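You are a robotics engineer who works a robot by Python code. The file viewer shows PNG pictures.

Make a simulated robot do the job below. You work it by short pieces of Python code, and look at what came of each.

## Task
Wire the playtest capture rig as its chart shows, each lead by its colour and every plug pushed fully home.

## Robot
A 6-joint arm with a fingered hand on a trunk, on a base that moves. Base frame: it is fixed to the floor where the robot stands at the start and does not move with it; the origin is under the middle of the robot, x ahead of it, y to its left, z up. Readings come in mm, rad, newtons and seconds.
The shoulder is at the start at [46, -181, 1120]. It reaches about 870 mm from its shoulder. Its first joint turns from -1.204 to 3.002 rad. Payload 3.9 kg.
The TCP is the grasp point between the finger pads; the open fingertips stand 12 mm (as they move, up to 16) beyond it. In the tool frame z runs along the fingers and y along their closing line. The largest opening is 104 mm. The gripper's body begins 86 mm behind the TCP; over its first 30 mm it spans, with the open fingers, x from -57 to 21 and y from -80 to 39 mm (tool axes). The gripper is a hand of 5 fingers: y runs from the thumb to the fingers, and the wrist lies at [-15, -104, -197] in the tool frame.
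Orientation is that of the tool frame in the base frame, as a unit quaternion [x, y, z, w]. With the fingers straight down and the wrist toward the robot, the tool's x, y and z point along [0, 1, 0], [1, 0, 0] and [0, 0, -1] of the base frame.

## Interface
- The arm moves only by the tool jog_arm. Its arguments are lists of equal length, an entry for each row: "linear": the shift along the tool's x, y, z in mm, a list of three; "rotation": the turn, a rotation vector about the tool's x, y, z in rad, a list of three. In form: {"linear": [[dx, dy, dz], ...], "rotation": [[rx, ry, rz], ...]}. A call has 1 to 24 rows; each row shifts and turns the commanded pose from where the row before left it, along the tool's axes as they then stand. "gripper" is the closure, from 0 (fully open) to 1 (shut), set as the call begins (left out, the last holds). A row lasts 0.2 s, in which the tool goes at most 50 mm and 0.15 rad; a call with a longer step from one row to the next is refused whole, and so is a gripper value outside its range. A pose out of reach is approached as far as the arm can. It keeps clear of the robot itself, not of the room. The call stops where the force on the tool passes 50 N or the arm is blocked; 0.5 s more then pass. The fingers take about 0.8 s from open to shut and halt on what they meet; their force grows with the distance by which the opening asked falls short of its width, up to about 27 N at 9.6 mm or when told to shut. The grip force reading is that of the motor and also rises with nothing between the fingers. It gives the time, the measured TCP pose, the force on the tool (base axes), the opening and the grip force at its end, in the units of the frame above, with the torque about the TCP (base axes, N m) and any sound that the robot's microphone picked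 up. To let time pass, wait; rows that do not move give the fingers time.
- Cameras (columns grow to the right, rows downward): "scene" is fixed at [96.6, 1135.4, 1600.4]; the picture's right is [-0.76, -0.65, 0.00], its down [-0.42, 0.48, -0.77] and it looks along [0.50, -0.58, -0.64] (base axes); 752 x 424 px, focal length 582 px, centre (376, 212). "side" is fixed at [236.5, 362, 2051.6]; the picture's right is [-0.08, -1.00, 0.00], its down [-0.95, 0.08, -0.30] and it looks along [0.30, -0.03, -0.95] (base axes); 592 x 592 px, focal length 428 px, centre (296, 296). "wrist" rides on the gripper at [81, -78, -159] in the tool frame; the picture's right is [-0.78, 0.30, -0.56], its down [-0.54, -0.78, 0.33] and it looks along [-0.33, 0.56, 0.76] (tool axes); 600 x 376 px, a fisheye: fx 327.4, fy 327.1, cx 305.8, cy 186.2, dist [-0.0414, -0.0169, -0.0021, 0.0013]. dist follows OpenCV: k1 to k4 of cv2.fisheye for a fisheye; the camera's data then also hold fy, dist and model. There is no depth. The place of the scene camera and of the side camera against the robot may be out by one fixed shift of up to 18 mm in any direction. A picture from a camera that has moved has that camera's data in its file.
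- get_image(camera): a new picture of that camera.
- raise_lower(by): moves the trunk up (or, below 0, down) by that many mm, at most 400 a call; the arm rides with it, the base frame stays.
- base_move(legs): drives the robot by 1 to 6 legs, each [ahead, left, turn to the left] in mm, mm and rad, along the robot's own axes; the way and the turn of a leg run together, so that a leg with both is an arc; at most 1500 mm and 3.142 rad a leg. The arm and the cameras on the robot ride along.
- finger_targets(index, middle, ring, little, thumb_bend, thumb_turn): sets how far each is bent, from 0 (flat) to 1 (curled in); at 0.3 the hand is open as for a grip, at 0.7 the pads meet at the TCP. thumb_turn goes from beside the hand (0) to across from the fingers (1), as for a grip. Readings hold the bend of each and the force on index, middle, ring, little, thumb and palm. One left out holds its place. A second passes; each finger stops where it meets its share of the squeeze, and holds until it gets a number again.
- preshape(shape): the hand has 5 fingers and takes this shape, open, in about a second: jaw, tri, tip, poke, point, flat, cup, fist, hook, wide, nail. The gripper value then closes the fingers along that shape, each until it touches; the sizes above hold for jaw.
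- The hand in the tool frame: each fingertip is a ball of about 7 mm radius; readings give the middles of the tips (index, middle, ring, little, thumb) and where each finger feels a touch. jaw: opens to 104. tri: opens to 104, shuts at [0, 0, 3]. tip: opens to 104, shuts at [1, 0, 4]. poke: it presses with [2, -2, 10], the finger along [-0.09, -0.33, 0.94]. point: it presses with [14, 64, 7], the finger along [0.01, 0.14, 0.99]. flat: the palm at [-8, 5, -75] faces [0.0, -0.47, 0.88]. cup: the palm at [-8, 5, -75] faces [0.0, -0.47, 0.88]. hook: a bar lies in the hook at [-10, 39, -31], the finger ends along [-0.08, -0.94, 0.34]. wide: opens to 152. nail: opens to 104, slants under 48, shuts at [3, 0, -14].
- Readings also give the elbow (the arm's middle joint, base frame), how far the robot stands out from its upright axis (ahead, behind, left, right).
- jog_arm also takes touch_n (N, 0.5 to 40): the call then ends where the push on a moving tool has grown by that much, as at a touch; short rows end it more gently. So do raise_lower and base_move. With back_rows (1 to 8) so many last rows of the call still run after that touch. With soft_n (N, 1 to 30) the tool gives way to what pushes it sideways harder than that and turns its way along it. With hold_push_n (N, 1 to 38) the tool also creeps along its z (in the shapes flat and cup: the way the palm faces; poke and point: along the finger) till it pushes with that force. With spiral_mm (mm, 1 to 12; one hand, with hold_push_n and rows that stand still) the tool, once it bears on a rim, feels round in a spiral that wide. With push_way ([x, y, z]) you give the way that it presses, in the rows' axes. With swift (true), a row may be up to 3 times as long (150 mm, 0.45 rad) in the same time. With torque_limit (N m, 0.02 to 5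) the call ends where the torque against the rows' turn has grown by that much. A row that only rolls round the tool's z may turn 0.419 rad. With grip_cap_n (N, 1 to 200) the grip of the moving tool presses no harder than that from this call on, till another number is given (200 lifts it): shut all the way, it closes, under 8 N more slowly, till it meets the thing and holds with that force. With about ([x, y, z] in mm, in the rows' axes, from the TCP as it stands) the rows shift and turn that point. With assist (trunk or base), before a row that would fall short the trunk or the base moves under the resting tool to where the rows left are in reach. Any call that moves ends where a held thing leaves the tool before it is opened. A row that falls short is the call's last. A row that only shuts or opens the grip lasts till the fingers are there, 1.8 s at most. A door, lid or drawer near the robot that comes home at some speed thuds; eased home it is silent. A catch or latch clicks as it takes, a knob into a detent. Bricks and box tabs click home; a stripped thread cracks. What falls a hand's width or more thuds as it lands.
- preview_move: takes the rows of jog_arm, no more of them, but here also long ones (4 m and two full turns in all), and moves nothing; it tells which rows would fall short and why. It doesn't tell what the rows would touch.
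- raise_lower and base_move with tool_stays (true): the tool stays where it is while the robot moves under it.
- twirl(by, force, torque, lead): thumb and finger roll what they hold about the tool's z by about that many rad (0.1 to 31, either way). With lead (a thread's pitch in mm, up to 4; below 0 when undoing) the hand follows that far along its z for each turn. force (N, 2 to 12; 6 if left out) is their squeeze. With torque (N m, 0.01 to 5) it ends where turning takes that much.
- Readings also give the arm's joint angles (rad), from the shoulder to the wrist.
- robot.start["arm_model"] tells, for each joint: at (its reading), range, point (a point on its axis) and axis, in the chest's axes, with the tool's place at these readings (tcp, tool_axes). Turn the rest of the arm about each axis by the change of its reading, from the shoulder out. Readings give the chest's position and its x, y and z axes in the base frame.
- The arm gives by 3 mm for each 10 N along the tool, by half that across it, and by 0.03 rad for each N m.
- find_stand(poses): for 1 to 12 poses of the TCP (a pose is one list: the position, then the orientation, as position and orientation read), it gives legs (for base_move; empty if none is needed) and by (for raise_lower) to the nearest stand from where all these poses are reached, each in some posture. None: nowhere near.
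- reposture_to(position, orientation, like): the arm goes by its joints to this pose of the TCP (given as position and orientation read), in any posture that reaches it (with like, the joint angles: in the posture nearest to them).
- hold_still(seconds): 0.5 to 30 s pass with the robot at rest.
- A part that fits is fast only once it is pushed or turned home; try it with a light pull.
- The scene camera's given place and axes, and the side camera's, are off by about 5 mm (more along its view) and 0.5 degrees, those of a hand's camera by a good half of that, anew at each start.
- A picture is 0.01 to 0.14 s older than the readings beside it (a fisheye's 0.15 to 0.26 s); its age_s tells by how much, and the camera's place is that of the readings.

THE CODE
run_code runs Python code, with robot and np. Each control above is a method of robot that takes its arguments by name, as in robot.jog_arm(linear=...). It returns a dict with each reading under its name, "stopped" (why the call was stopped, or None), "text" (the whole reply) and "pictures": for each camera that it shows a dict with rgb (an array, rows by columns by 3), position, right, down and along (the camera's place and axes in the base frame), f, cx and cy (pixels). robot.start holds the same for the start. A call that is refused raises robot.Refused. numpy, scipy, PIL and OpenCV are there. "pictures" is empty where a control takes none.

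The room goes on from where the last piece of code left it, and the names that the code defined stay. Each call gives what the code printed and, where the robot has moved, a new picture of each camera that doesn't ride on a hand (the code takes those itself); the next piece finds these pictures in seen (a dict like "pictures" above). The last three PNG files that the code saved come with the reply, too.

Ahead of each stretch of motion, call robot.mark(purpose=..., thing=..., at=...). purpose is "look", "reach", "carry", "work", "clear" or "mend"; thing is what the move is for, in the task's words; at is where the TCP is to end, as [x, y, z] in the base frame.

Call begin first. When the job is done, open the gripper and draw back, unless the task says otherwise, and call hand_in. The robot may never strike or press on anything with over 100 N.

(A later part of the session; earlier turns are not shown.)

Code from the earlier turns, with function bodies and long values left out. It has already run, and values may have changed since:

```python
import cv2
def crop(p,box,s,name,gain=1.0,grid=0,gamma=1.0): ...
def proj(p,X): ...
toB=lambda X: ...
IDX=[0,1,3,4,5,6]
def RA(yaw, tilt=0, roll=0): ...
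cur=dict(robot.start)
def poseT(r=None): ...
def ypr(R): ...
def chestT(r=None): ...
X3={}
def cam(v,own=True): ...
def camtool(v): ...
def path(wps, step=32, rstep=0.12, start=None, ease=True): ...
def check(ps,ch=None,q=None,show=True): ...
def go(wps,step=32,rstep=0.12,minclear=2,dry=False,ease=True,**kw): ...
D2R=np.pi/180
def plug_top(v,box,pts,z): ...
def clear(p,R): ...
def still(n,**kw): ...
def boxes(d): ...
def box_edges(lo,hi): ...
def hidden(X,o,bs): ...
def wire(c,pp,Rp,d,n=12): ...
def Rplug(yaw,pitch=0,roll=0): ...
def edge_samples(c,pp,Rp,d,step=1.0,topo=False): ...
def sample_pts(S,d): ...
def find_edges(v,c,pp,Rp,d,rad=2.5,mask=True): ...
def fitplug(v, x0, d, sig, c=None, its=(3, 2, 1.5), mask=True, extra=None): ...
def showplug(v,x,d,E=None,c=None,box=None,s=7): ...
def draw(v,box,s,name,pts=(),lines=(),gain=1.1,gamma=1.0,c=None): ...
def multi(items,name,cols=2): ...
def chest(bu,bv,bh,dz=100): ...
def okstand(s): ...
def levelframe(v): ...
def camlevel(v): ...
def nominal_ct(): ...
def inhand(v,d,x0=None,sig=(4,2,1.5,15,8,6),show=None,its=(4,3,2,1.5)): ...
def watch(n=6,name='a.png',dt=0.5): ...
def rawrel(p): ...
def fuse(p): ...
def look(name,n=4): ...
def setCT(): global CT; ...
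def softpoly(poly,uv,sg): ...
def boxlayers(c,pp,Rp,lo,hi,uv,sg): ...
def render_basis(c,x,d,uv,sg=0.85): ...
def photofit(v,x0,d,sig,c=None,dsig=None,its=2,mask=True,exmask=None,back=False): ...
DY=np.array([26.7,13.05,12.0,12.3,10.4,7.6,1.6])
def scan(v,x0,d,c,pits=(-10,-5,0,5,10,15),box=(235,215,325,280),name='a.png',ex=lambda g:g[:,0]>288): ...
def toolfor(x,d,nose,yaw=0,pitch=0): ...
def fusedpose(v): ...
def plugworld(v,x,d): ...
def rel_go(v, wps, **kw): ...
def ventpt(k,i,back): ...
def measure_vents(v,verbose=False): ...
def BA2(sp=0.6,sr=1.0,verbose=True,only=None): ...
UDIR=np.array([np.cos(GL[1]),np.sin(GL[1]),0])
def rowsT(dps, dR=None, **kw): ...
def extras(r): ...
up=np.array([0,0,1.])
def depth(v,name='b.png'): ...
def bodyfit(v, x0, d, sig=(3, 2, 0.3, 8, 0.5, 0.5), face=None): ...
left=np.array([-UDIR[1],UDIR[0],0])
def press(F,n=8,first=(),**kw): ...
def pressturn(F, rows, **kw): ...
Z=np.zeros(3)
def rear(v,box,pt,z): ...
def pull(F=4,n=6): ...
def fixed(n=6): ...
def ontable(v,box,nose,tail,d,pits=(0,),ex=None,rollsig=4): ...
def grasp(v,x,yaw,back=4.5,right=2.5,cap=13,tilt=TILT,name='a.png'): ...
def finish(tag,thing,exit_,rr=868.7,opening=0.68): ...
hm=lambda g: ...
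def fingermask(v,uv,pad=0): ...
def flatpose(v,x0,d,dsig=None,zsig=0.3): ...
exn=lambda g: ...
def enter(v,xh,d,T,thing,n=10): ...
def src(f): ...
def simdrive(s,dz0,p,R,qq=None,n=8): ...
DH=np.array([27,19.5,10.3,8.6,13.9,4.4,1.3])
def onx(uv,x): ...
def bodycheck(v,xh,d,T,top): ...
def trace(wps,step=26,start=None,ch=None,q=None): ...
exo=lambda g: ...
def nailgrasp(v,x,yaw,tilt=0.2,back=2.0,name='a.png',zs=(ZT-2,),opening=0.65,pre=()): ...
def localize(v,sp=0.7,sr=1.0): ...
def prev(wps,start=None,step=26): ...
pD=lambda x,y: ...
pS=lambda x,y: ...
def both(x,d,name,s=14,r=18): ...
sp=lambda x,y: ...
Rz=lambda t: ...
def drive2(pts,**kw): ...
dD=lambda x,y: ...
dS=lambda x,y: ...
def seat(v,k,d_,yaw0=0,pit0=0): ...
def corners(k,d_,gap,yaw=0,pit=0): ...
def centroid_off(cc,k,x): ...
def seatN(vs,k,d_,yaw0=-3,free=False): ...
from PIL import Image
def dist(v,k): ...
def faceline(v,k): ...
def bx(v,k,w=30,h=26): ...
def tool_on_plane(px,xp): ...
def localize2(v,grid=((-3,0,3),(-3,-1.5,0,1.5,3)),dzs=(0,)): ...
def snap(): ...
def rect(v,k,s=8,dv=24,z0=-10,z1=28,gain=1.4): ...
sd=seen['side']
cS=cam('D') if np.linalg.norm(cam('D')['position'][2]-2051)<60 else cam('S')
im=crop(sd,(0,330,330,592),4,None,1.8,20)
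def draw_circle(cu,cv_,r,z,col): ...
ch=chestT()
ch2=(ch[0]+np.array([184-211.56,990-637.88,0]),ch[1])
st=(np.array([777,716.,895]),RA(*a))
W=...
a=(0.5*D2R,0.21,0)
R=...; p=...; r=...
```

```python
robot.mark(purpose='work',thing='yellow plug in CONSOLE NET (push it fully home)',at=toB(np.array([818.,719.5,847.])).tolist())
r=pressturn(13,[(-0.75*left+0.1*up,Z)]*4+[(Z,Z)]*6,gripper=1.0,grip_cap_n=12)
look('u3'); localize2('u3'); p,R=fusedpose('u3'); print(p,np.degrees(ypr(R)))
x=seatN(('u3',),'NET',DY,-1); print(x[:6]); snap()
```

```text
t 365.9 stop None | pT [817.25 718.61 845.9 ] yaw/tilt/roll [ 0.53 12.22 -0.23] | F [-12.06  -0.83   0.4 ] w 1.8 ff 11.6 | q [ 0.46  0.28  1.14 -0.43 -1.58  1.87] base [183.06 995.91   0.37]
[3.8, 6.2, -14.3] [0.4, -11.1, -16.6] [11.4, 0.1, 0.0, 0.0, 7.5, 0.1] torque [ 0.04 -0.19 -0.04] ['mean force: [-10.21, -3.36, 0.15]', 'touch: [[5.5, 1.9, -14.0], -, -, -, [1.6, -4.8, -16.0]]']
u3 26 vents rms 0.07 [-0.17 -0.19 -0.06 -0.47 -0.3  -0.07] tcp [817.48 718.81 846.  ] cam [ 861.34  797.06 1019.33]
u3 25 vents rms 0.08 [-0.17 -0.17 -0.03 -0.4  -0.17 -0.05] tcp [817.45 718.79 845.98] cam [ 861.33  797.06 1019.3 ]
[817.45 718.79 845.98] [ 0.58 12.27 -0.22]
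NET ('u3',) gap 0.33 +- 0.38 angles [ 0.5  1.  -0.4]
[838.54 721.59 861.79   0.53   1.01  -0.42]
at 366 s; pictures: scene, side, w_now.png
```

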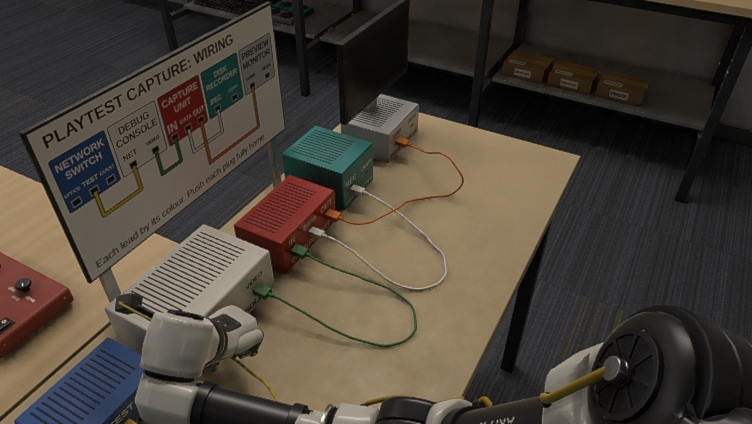

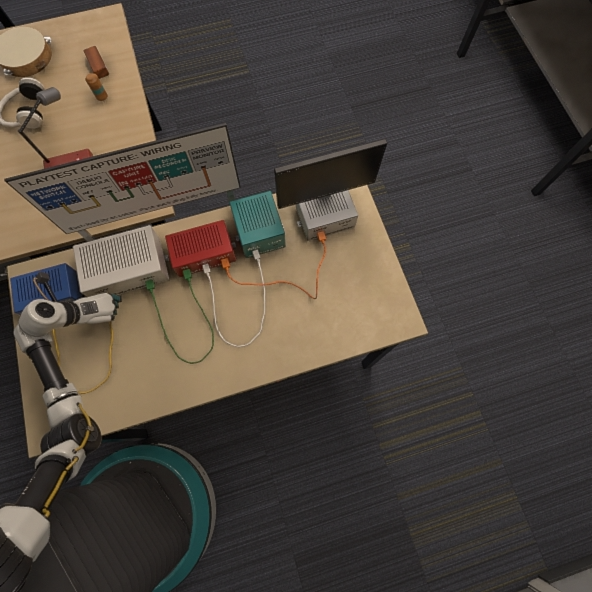

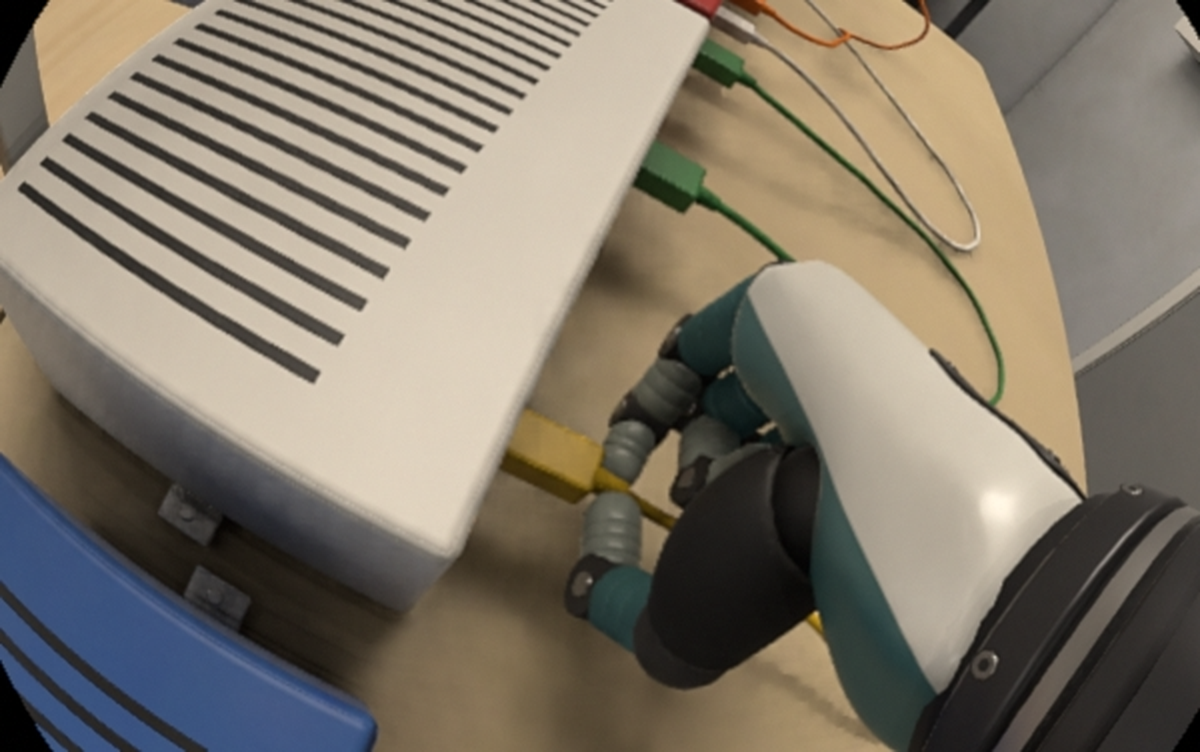

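```python
robot.mark(purpose='clear',thing='yellow plug in CONSOLE NET',at=toB(np.array([805.,721.,878.])).tolist())
r=rowsT([-1.5*UDIR]*2,gripper=0.80)
p,R=poseT(); a=(0.5*D2R,0.21,0)
if cur['width']>15:
    r=go([(p+np.array([-4,0,8.]),a),((807,720,877),a)],step=16)
    look('u4'); localize2('u4',dzs=(0,3)); p,R=fusedpose('u4'); print(p,np.degrees(ypr(R)))
    g={}
    for k,d in (('NET',DY),('VIDEO',DH),('IN',DH)):
        try: x=seatN(('u4',),k,d,-1); g[k]=X3[k][0]-x[0]-d[0]/2; print(x[:6])
        except Exception as e: print(k,'fail')
    multi([('u4',bx('u4',k),8,dict(gain=1.3)) for k in ('NET','VIDEO','IN')],'cmp0.png',cols=3)
    if g.get('NET',9)<0.75:
        robot.mark(purpose='mend',thing='yellow plug in SWITCH TEST (push it fully home)',at=toB(np.array([815.5,880.8,847.])).tolist())
        r=go([((802,790,890),a),((803,870,882),a),((807.5,880.8,867),a)],step=26)
        look('u5'); localize2('u5',dzs=(-2,2)); p,R=fusedpose('u5'); print(p,np.degrees(ypr(R)))
        xT=seatN(('u5',),'TEST',DY,-1); print(xT[:6])
        multi([('u5',bx('u5','TEST'),10,dict(gain=1.3))],'cmp.png',cols=1)
snap()
```

```text
t 367.0 stop None | pT [820.3  719.88 846.1 ] yaw/tilt/roll [ 0.67 12.47 -0.04] | F [ 0.05 -1.65  0.  ] w 22.6 ff 0.2 | q [ 0.46  0.28  1.15 -0.43 -1.58  1.87] base [183.27 995.97   0.37]
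[2.7, 19.2, -13.8] [3.2, -18.7, -14.9] [0.0, 0.1, 0.0, 0.1, 0.0, 0.0] torque [-0.01  0.02  0.01] []
check n 4 err 0.0 margin 0.32 (j6) q4 1.15 elbow z 1014 r 340 clear (23.2, (8, 48, -32), 1)
t 368.2 stop None | pT [806.22 719.19 877.  ] yaw/tilt/roll [ 0.67 11.79  0.04] | F [-0.96  1.23  0.2 ] w 21.7 ff 0.0 | q [ 0.44  0.3   1.3  -0.4  -1.7   1.81] base [183.06 995.91   0.37]
u4 36 vents rms 0.09 [-1.19  0.73  1.5  -0.26 -0.29 -1.09] tcp [806.9  720.01 875.63] cam [ 852.1   797.69 1048.87]
u4 35 vents rms 0.09 [-1.28  0.71  1.55 -0.17 -0.05 -1.11] tcp [806.94 719.96 875.59] cam [ 852.18  797.67 1048.81]
[806.94 719.96 875.59] [ 0.8  11.72  0.03]
NET ('u4',) gap 0.28 +- 0.34 angles [-0.2  0.4  0.6]
[838.58 721.77 862.02  -0.17   0.44   0.6 ]
VIDEO ('u4',) gap 0.36 +- 0.35 angles [-1.8 -0.8 -1. ]
[837.76 591.91 862.3   -1.76  -0.76  -1.01]
IN ('u4',) gap 0.87 +- 0.41 angles [-2.9 -1.2 -2.4]
[836.73 480.14 862.34  -2.95  -1.24  -2.43]
check n 8 err 0.0 margin 0.26 (j6) q4 1.05 elbow z 1012 r 295 clear (34.5, (8, 48, -32), 0)
t 370.3 stop None | pT [808.08 881.15 866.6 ] yaw/tilt/roll [ 0.76 12.22 -0.25] | F [ 0.88 -0.19  0.4 ] w 21.7 ff 0.1 | q [ 0.59 -0.04  1.07 -0.71 -1.69  1.95] base [183.06 995.91   0.37]
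u5 30 vents rms 0.25 [-0.21 -0.79 -1.56 -0.16  0.96  0.68] tcp [808.57 881.89 867.76] cam [ 852.5   960.24 1041.03]
u5 30 vents rms 0.25 [-0.19 -0.79 -1.56 -0.12  0.8   0.69] tcp [808.58 881.89 867.75] cam [ 852.48  960.24 1041.03]
[808.58 881.89 867.75] [ 0.67 12.22 -0.22]
TEST ('u5',) gap 1.03 +- 0.34 angles [-2.1  2.4 -0.5]
[838.84 882.47 861.07  -2.06   2.4   -0.54]
at 370 s; pictures: scene, side, cmp0.png, cmp.png, w_now.png
```

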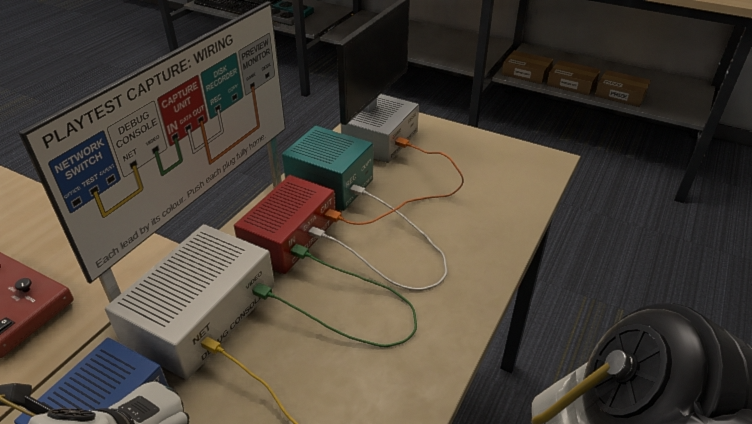

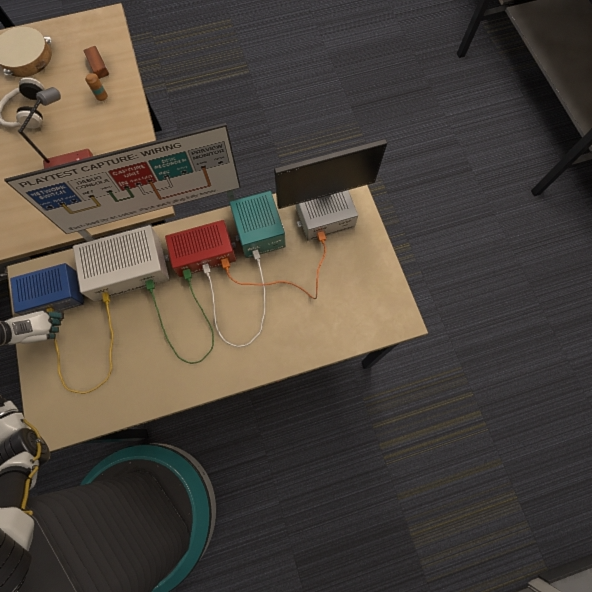

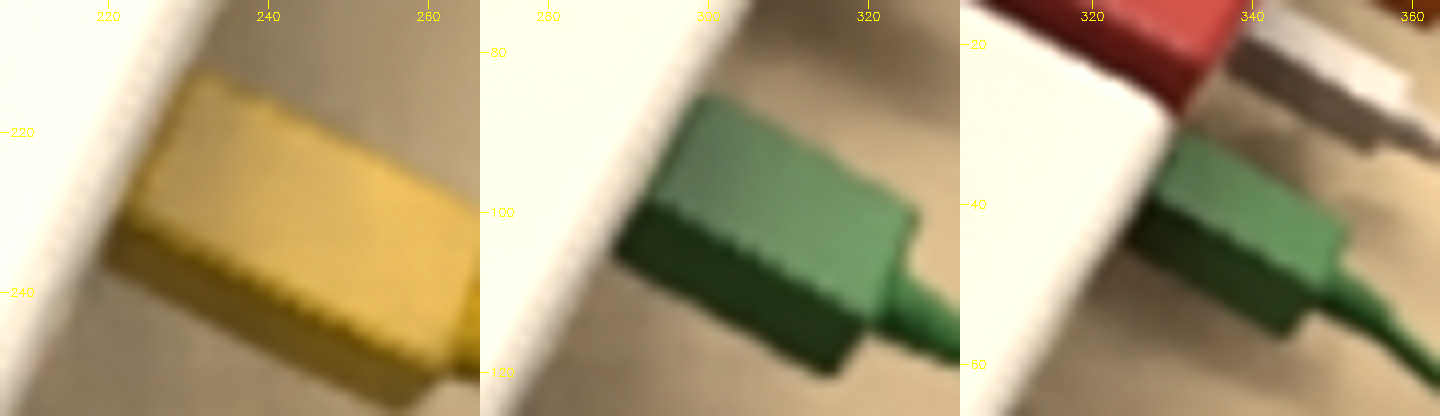

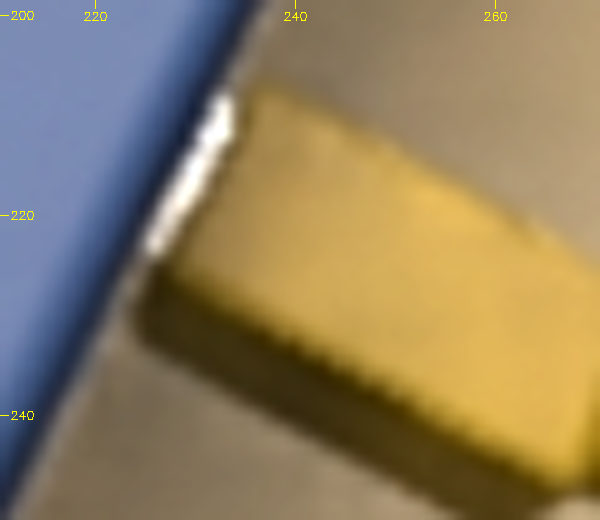

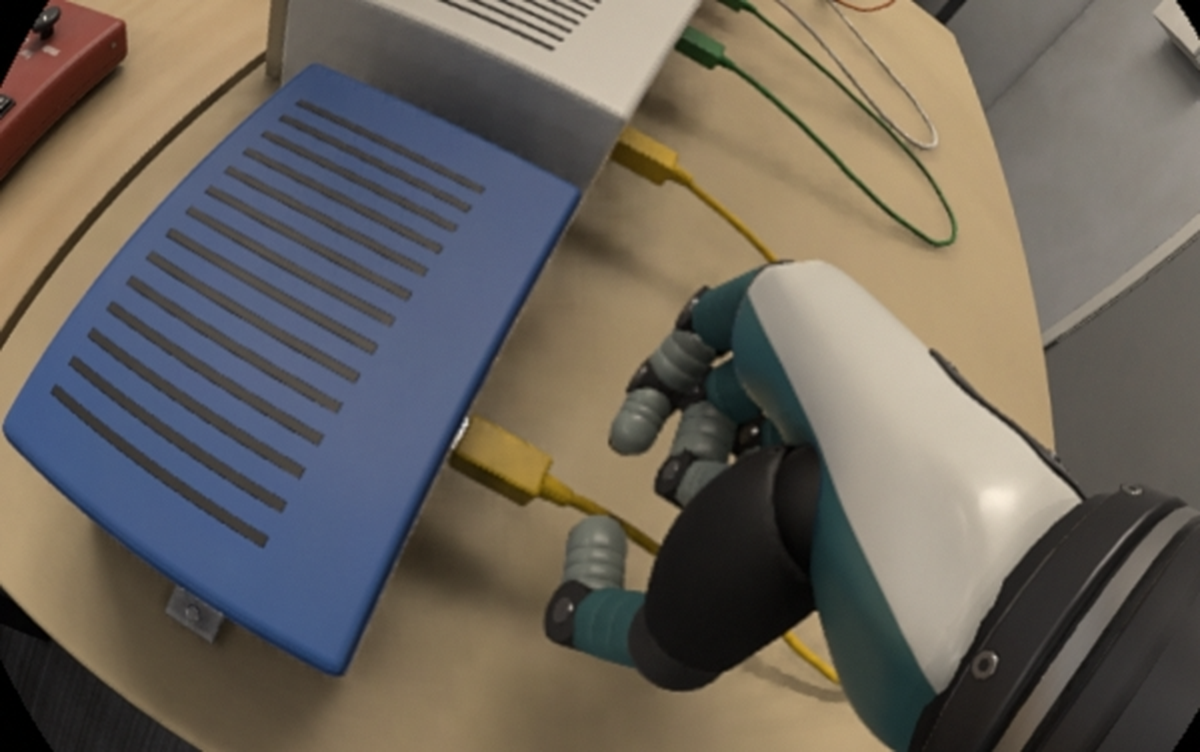

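```python
r=rel_go('u5',[((815.7,881.3,847.3),(0.5*D2R,0.21,0))],step=10,touch_n=6)
look('u6'); localize2('u6',dzs=(-2,0)); p,R=fusedpose('u6'); print(p,np.degrees(ypr(R)),cur['finger forces'])
if abs(p[2]-847)<2.2 and abs(p[1]-881.3)<2.2 and 812.5<p[0]<818.5 and not cur['stopped']:
    r=still(3,gripper=1.0,grip_cap_n=8)
    look('u7'); localize2('u7'); p,R=fusedpose('u7'); print(p,np.degrees(ypr(R)))
    x=seatN(('u7',),'TEST',DY,-1); print(x[:6])
snap()
```

```text
check n 4 err 0.0 margin 0.33 (j6) q4 0.96 elbow z 1027 r 296 clear (26.8, (8, 48, -32), 0)
t 371.7 stop None | pT [816.11 882.26 847.9 ] yaw/tilt/roll [ 0.2  12.24 -0.08] | F [ 0.52  0.5  -0.2 ] w 21.7 ff 0.0 | q [ 0.62 -0.03  0.96 -0.7  -1.63  2.01] base [183.06 995.91   0.37]
u6 28 vents rms 0.23 [ 0.78 -0.21 -0.37  0.75  0.91 -0.37] tcp [816.02 881.73 848.54] cam [ 860.59  959.51 1021.9 ]
u6 28 vents rms 0.30 [ 0.88 -0.25 -0.46  0.07  0.95 -0.28] tcp [815.91 881.83 848.63] cam [ 860.53  959.5  1022.03]
[815.91 881.83 848.63] [ 0.21 12.19 -0.11] [0.1, 0.0, 0.1, 0.0, 0.0, 0.0]
t 373.8 stop None | pT [815.58 882.17 847.7 ] yaw/tilt/roll [ 0.2  12.24 -0.08] | F [-1.48 -0.7  -0.2 ] w 2.0 ff 8.0 | q [ 0.61 -0.03  0.96 -0.7  -1.63  2.01] base [183.06 995.91   0.37]
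[7.0, 0.0, 0.0, 0.0, 5.5, 0.1] [4.4, 6.0, -14.0] [3.6, -11.1, -14.8] ['touch: [[5.0, 2.6, -13.3], -, -, -, [2.8, -4.6, -15.5]]']
u7 28 vents rms 0.26 [-0.41  0.08 -0.03 -0.91  0.28  0.63] tcp [816.06 881.77 847.21] cam [ 860.78  959.18 1020.7 ]
u7 28 vents rms 0.24 [-0.46  0.09 -0.   -0.76  0.33  0.72] tcp [816.1  881.75 847.17] cam [ 860.81  959.19 1020.65]
[816.1  881.75 847.17] [ 0.16 12.18 -0.05]
TEST ('u7',) gap 1.11 +- 0.39 angles [-3.3  1.5 -1.1]
[838.77 882.93 861.32  -3.34   1.45  -1.13]
at 374 s; pictures: scene, side, w_now.png
```

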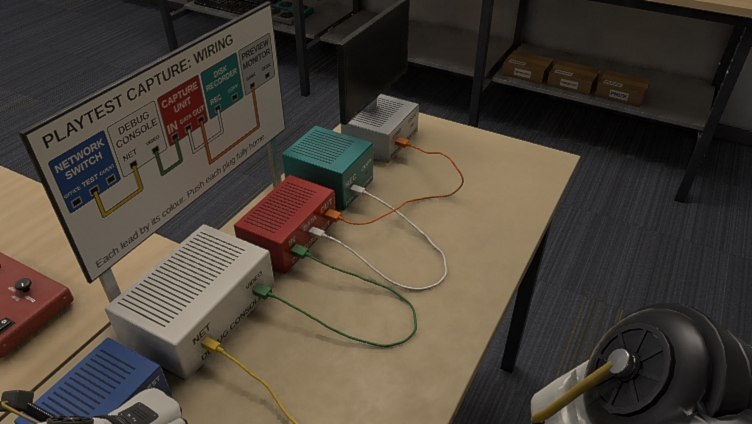

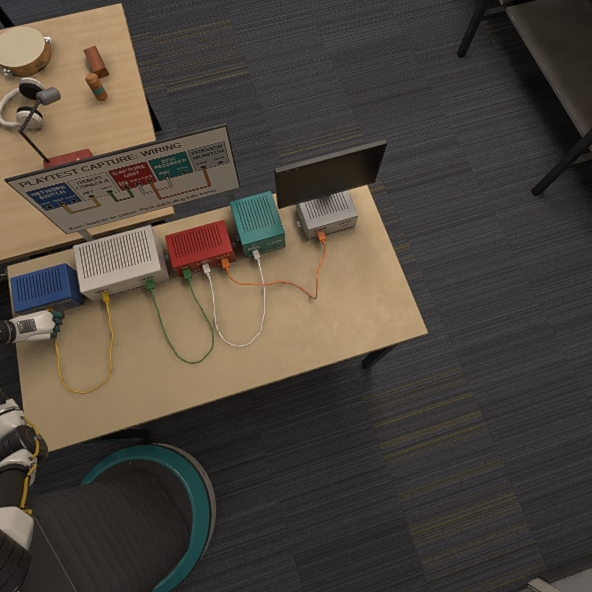

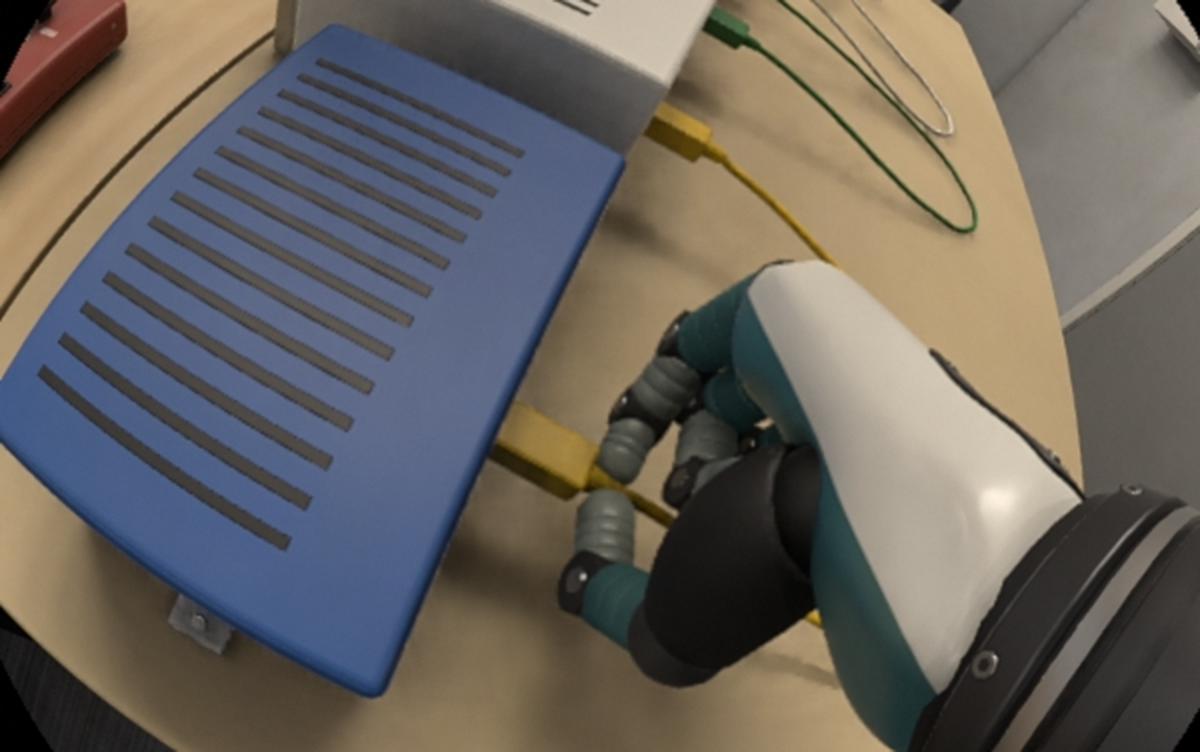

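```python
robot.mark(purpose='work',thing='yellow plug in SWITCH TEST (push it fully home)',at=toB(np.array([819.,879.5,847.])).tolist())
r=pressturn(13,[(-0.55*left,Z)]*4+[(Z,Z)]*6,gripper=1.0,grip_cap_n=12)
look('u8'); localize2('u8'); p,R=fusedpose('u8'); print(p,np.degrees(ypr(R)))
x=seatN(('u8',),'TEST',DY,-1); print(x[:6]); snap()
```

```text
t 376.0 stop None | pT [817.68 880.07 847.8 ] yaw/tilt/roll [-0.02 12.24 -0.05] | F [-12.85  -1.17  -0.1 ] w 0.6 ff 11.8 | q [ 0.63 -0.02  0.94 -0.69 -1.62  2.01] base [183.06 995.91   0.37]
[5.8, 6.3, -12.7] [0.8, -10.3, -16.0] [13.9, 0.0, 0.0, 0.0, 10.0, 0.0] torque [ 0.06 -0.15 -0.07] ['mean force: [-11.19, -4.27, 0.51]', 'touch: [[6.2, 3.4, -13.7], -, -, -, [1.1, -5.2, -14.9]]']
u8 28 vents rms 0.24 [-0.38 -0.2   0.07 -0.37  0.42 -0.15] tcp [817.88 879.9  847.35] cam [ 862.75  957.16 1020.87]
u8 28 vents rms 0.22 [-0.39 -0.2   0.09 -0.3   0.35 -0.25] tcp [817.89 879.88 847.34] cam [ 862.75  957.15 1020.85]
[817.89 879.88 847.34] [ 0.01 12.2  -0.03]
TEST ('u8',) gap 0.49 +- 0.40 angles [-0.9 -0.3 -1.2]
[839.36 882.22 861.83  -0.91  -0.32  -1.25]
at 376 s; pictures: scene, side, w_now.png
```

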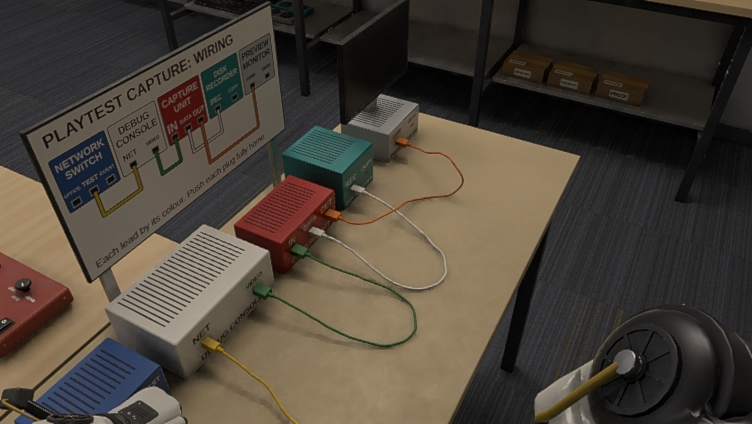

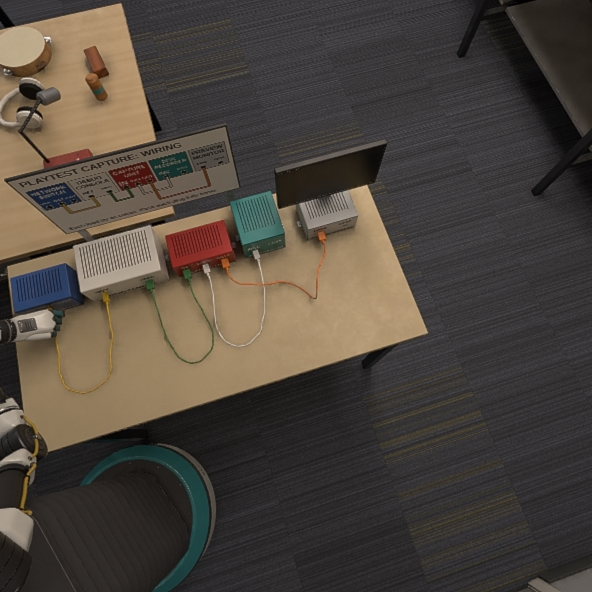

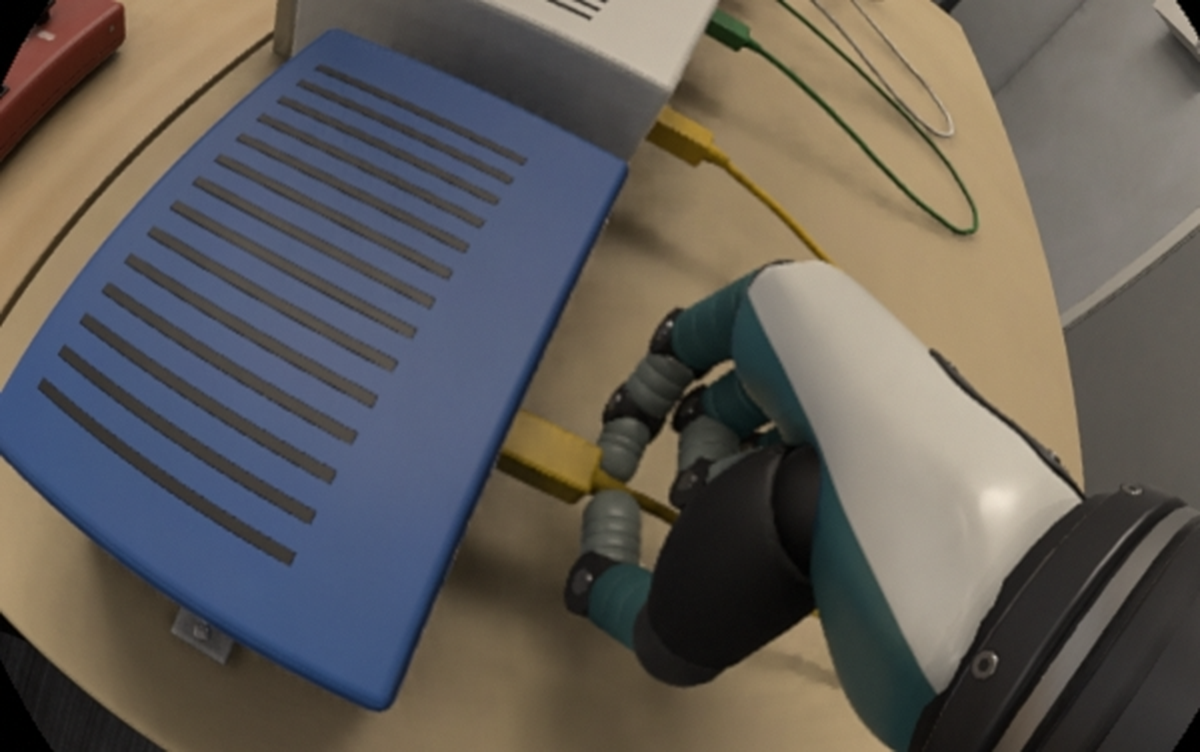

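```python
robot.mark(purpose='clear',thing='yellow plug in SWITCH TEST',at=toB(np.array([807.,881.,877.])).tolist())
r=rowsT([-1.5*UDIR]*2,gripper=0.80)
p,R=poseT(); a=(0.5*D2R,0.21,0)
if cur['width']>15:
    r=go([(p+np.array([-4,0,8.]),a),((807.5,881,877),a)],step=16)
    look('u9'); localize2('u9',dzs=(0,3)); p,R=fusedpose('u9'); print(p,np.degrees(ypr(R)))
    for k,d in (('TEST',DY),('NET',DY)):
        try: x=seatN(('u9',),k,d,-1); print(x[:6])
        except Exception as e: print(k,'fail')
    multi([('u5',bx('u5','TEST'),8,dict(gain=1.3))]+[('u9',bx('u9',k),8,dict(gain=1.3)) for k in ('TEST','NET')],'cmp.png',cols=3)
snap()
for W in ([((785,870,915),(3*D2R,0.21,0)),((730,790,960),(14*D2R,0.21,0))],[((785,870,915),(3*D2R,0.21,0)),((710,740,950),(16*D2R,0.21,0))]):
    check(path(W)); prev(W)
```

```text
t 377.6 stop None | pT [820.28 879.81 848.2 ] yaw/tilt/roll [ 0.32 12.12 -0.08] | F [-0.54 -0.6  -0.3 ] w 22.2 ff 0.0 | q [ 0.62 -0.02  0.95 -0.69 -1.63  2.01] base [183.08 996.01   0.37]
[1.8, 18.1, -14.0] [2.2, -17.9, -15.0] [0.1, 0.1, 0.0, 0.0, 0.1, 0.2] torque [ 0.02 -0.    0.03] []
check n 2 err 0.0 margin 0.29 (j6) q4 1.02 elbow z 1028 r 296 clear (28.6, (8, 48, -32), 0)
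t 378.5 stop None | pT [804.83 880.33 876.4 ] yaw/tilt/roll [ 0.24 11.71  0.44] | F [ 1.26  0.13 -0.4 ] w 22.2 ff 0.0 | q [ 0.59 -0.03  1.1  -0.7  -1.73  1.93] base [183.06 995.91   0.37]
u9 31 vents rms 0.30 [-0.5  -0.42 -0.67 -0.53 -0.15  0.59] tcp [806.3  880.58 876.55] cam [ 852.3   956.58 1050.33]
u9 31 vents rms 0.27 [-0.56 -0.41 -0.6  -0.29 -0.15  0.57] tcp [806.36 880.54 876.48] cam [ 852.34  956.57 1050.25]
[806.36 880.54 876.48] [ 0.2  11.74  0.43]
TEST ('u9',) gap 0.72 +- 0.34 angles [ 0.1  1.5 -0. ]
[839.13 881.85 861.32   0.14   1.51  -0.  ]
NET ('u9',) gap 0.88 +- 0.42 angles [ 1.2  0.9 -2.6]
[837.98 721.2  861.96   1.2    0.86  -2.6 ]
check n 6 err 0.0 margin 0.08 (j6) q4 1.18 elbow z 984 r 273 clear (44.0, (6, 30, -18), 0)
every row is in reach
check n 8 err 0.0 margin 0.08 (j6) q4 1.17 elbow z 982 r 270 clear (43.4, (6, 30, -18), 0)
every row is in reach
at 379 s; pictures: scene, side, cmp.png, w_now.png
```

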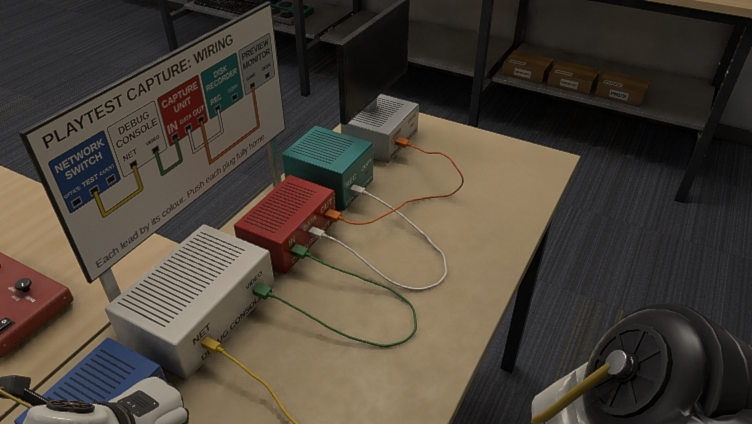

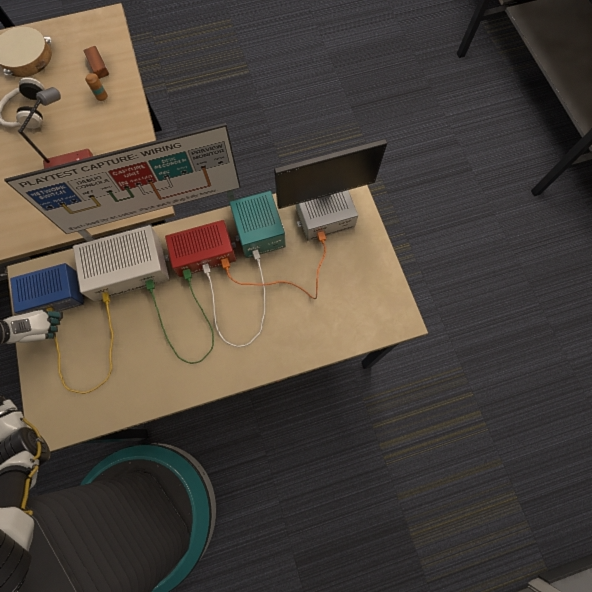

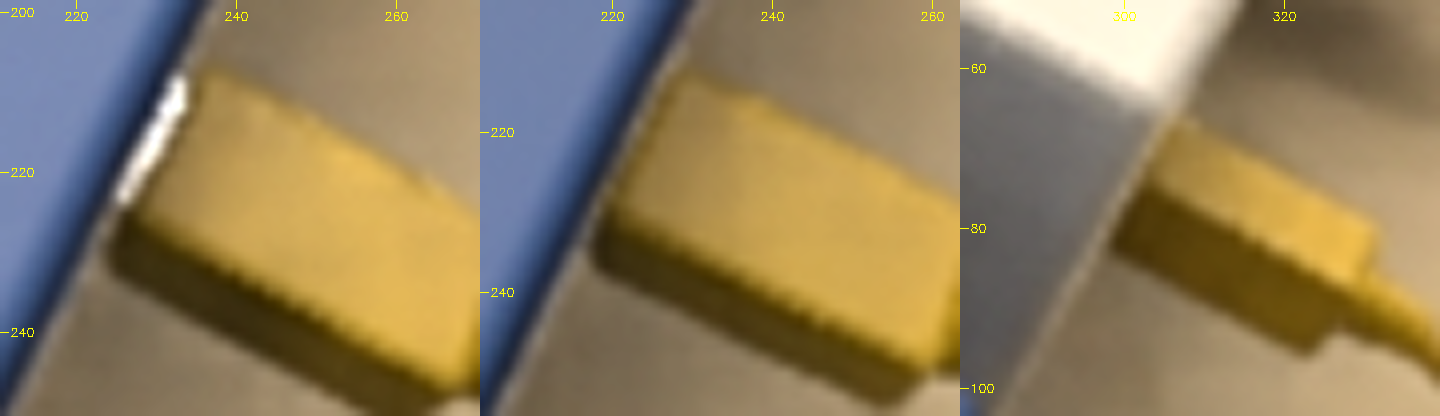

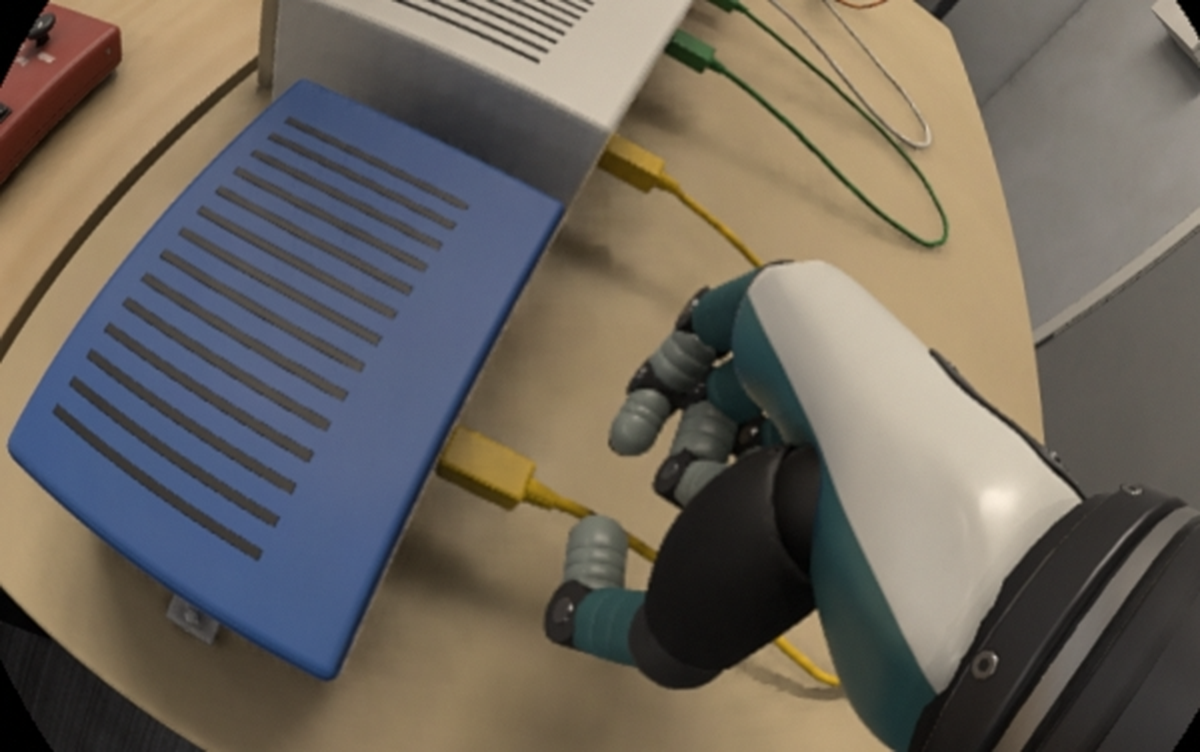

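```python
robot.mark(purpose='clear',thing='the wired capture rig',at=toB(np.array([730.,790.,960.])).tolist())
r=go([((785,870,915),(3*D2R,0.21,0)),((730,790,960),(14*D2R,0.21,0))],step=30,gripper=0.0)
snap()
sc=robot.get_image(camera='scene')['pictures']['scene']; crop(sc,(10,0,480,424),3,'fin_scene.png',1.35)
sd=robot.get_image(camera='side')['pictures']['side']; crop(sd,(0,110,440,460),3,'fin_side.png',1.15)
```

```text
check n 7 err 0.0 margin 0.08 (j6) q4 1.17 elbow z 984 r 273 clear (42.7, (6, 30, -18), 0)
t 381.0 stop None | pT [732.94 792.09 959.7 ] yaw/tilt/roll [13.98 12.18 -0.38] | F [-0.05 -0.71  1.1 ] w 99.1 ff 0.0 | q [ 0.3   0.16  1.82 -0.56 -1.93  1.48] base [183.06 995.91   0.37]
at 381 s; pictures: scene, side, w_now.png, fin_scene.png, fin_side.png
```

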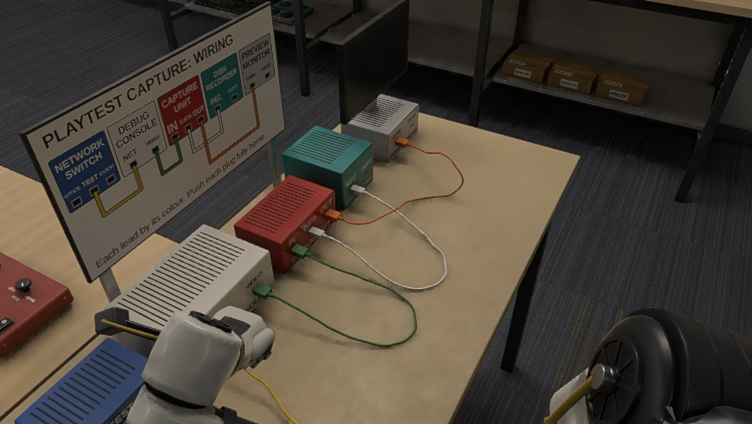

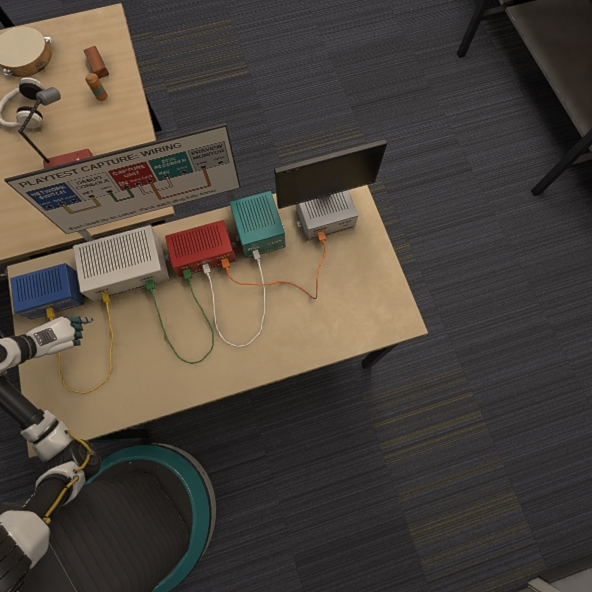

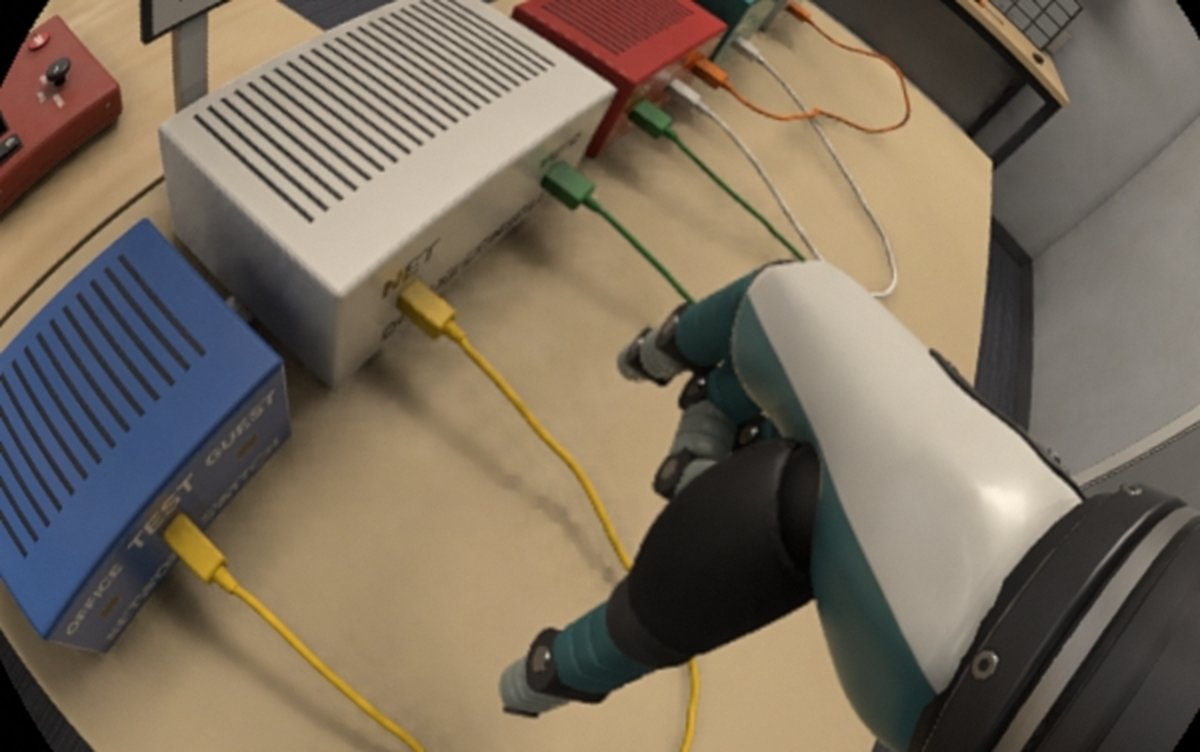

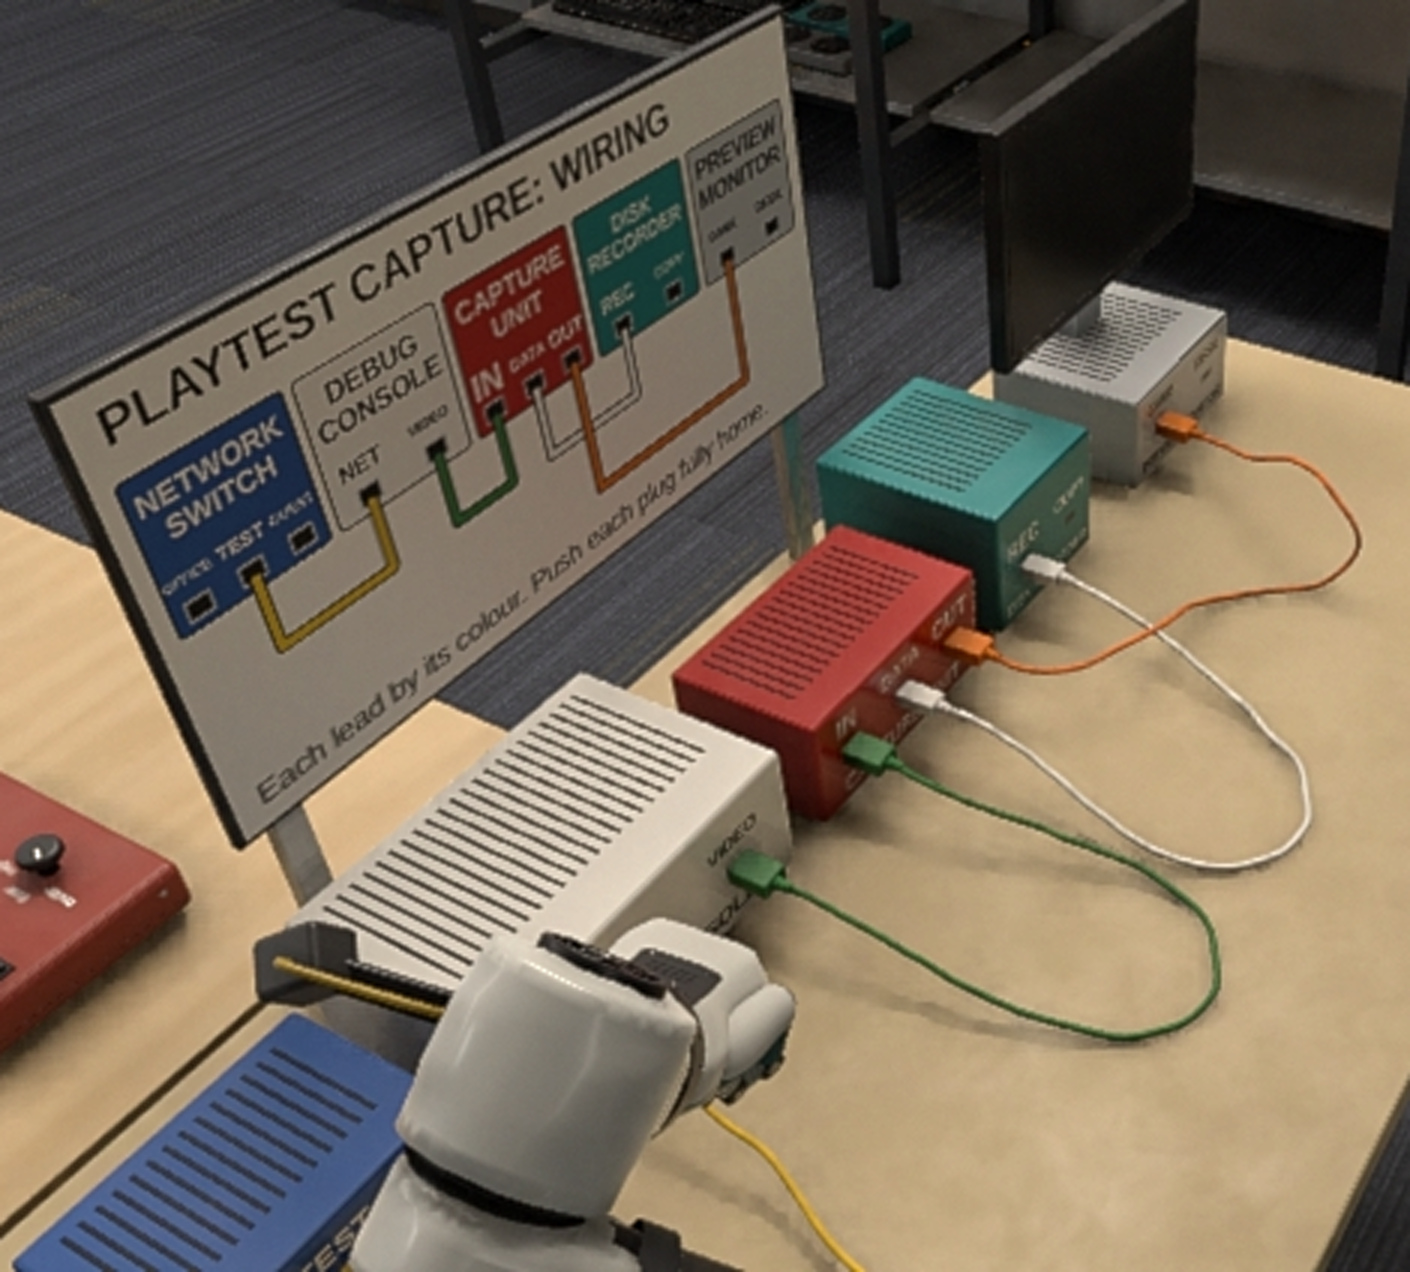

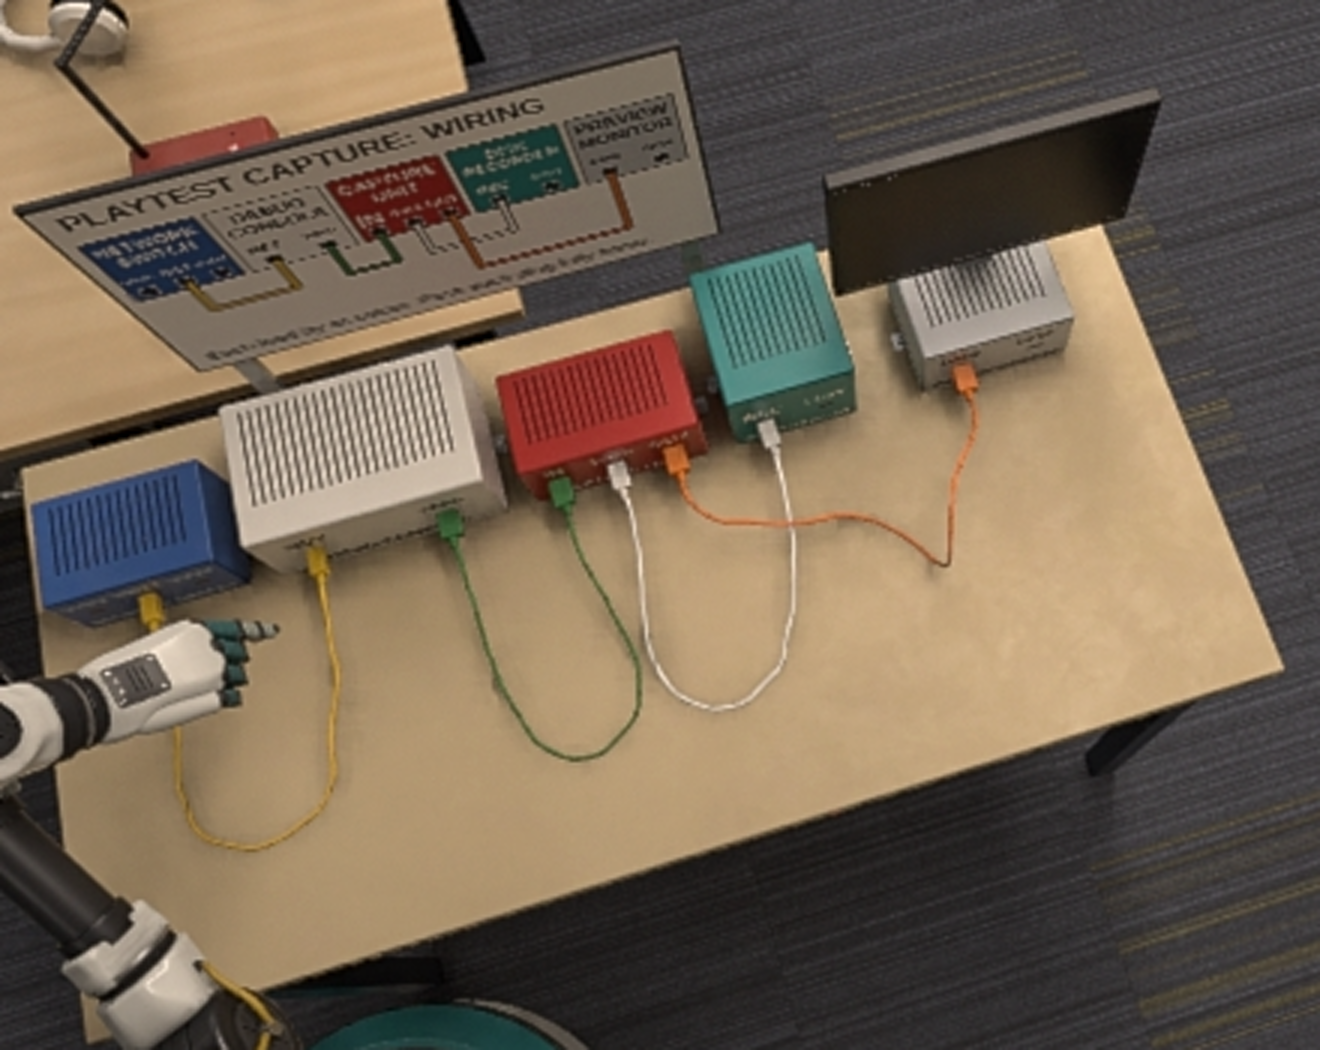

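Request:
hand_in()

```text
Handed in.
```

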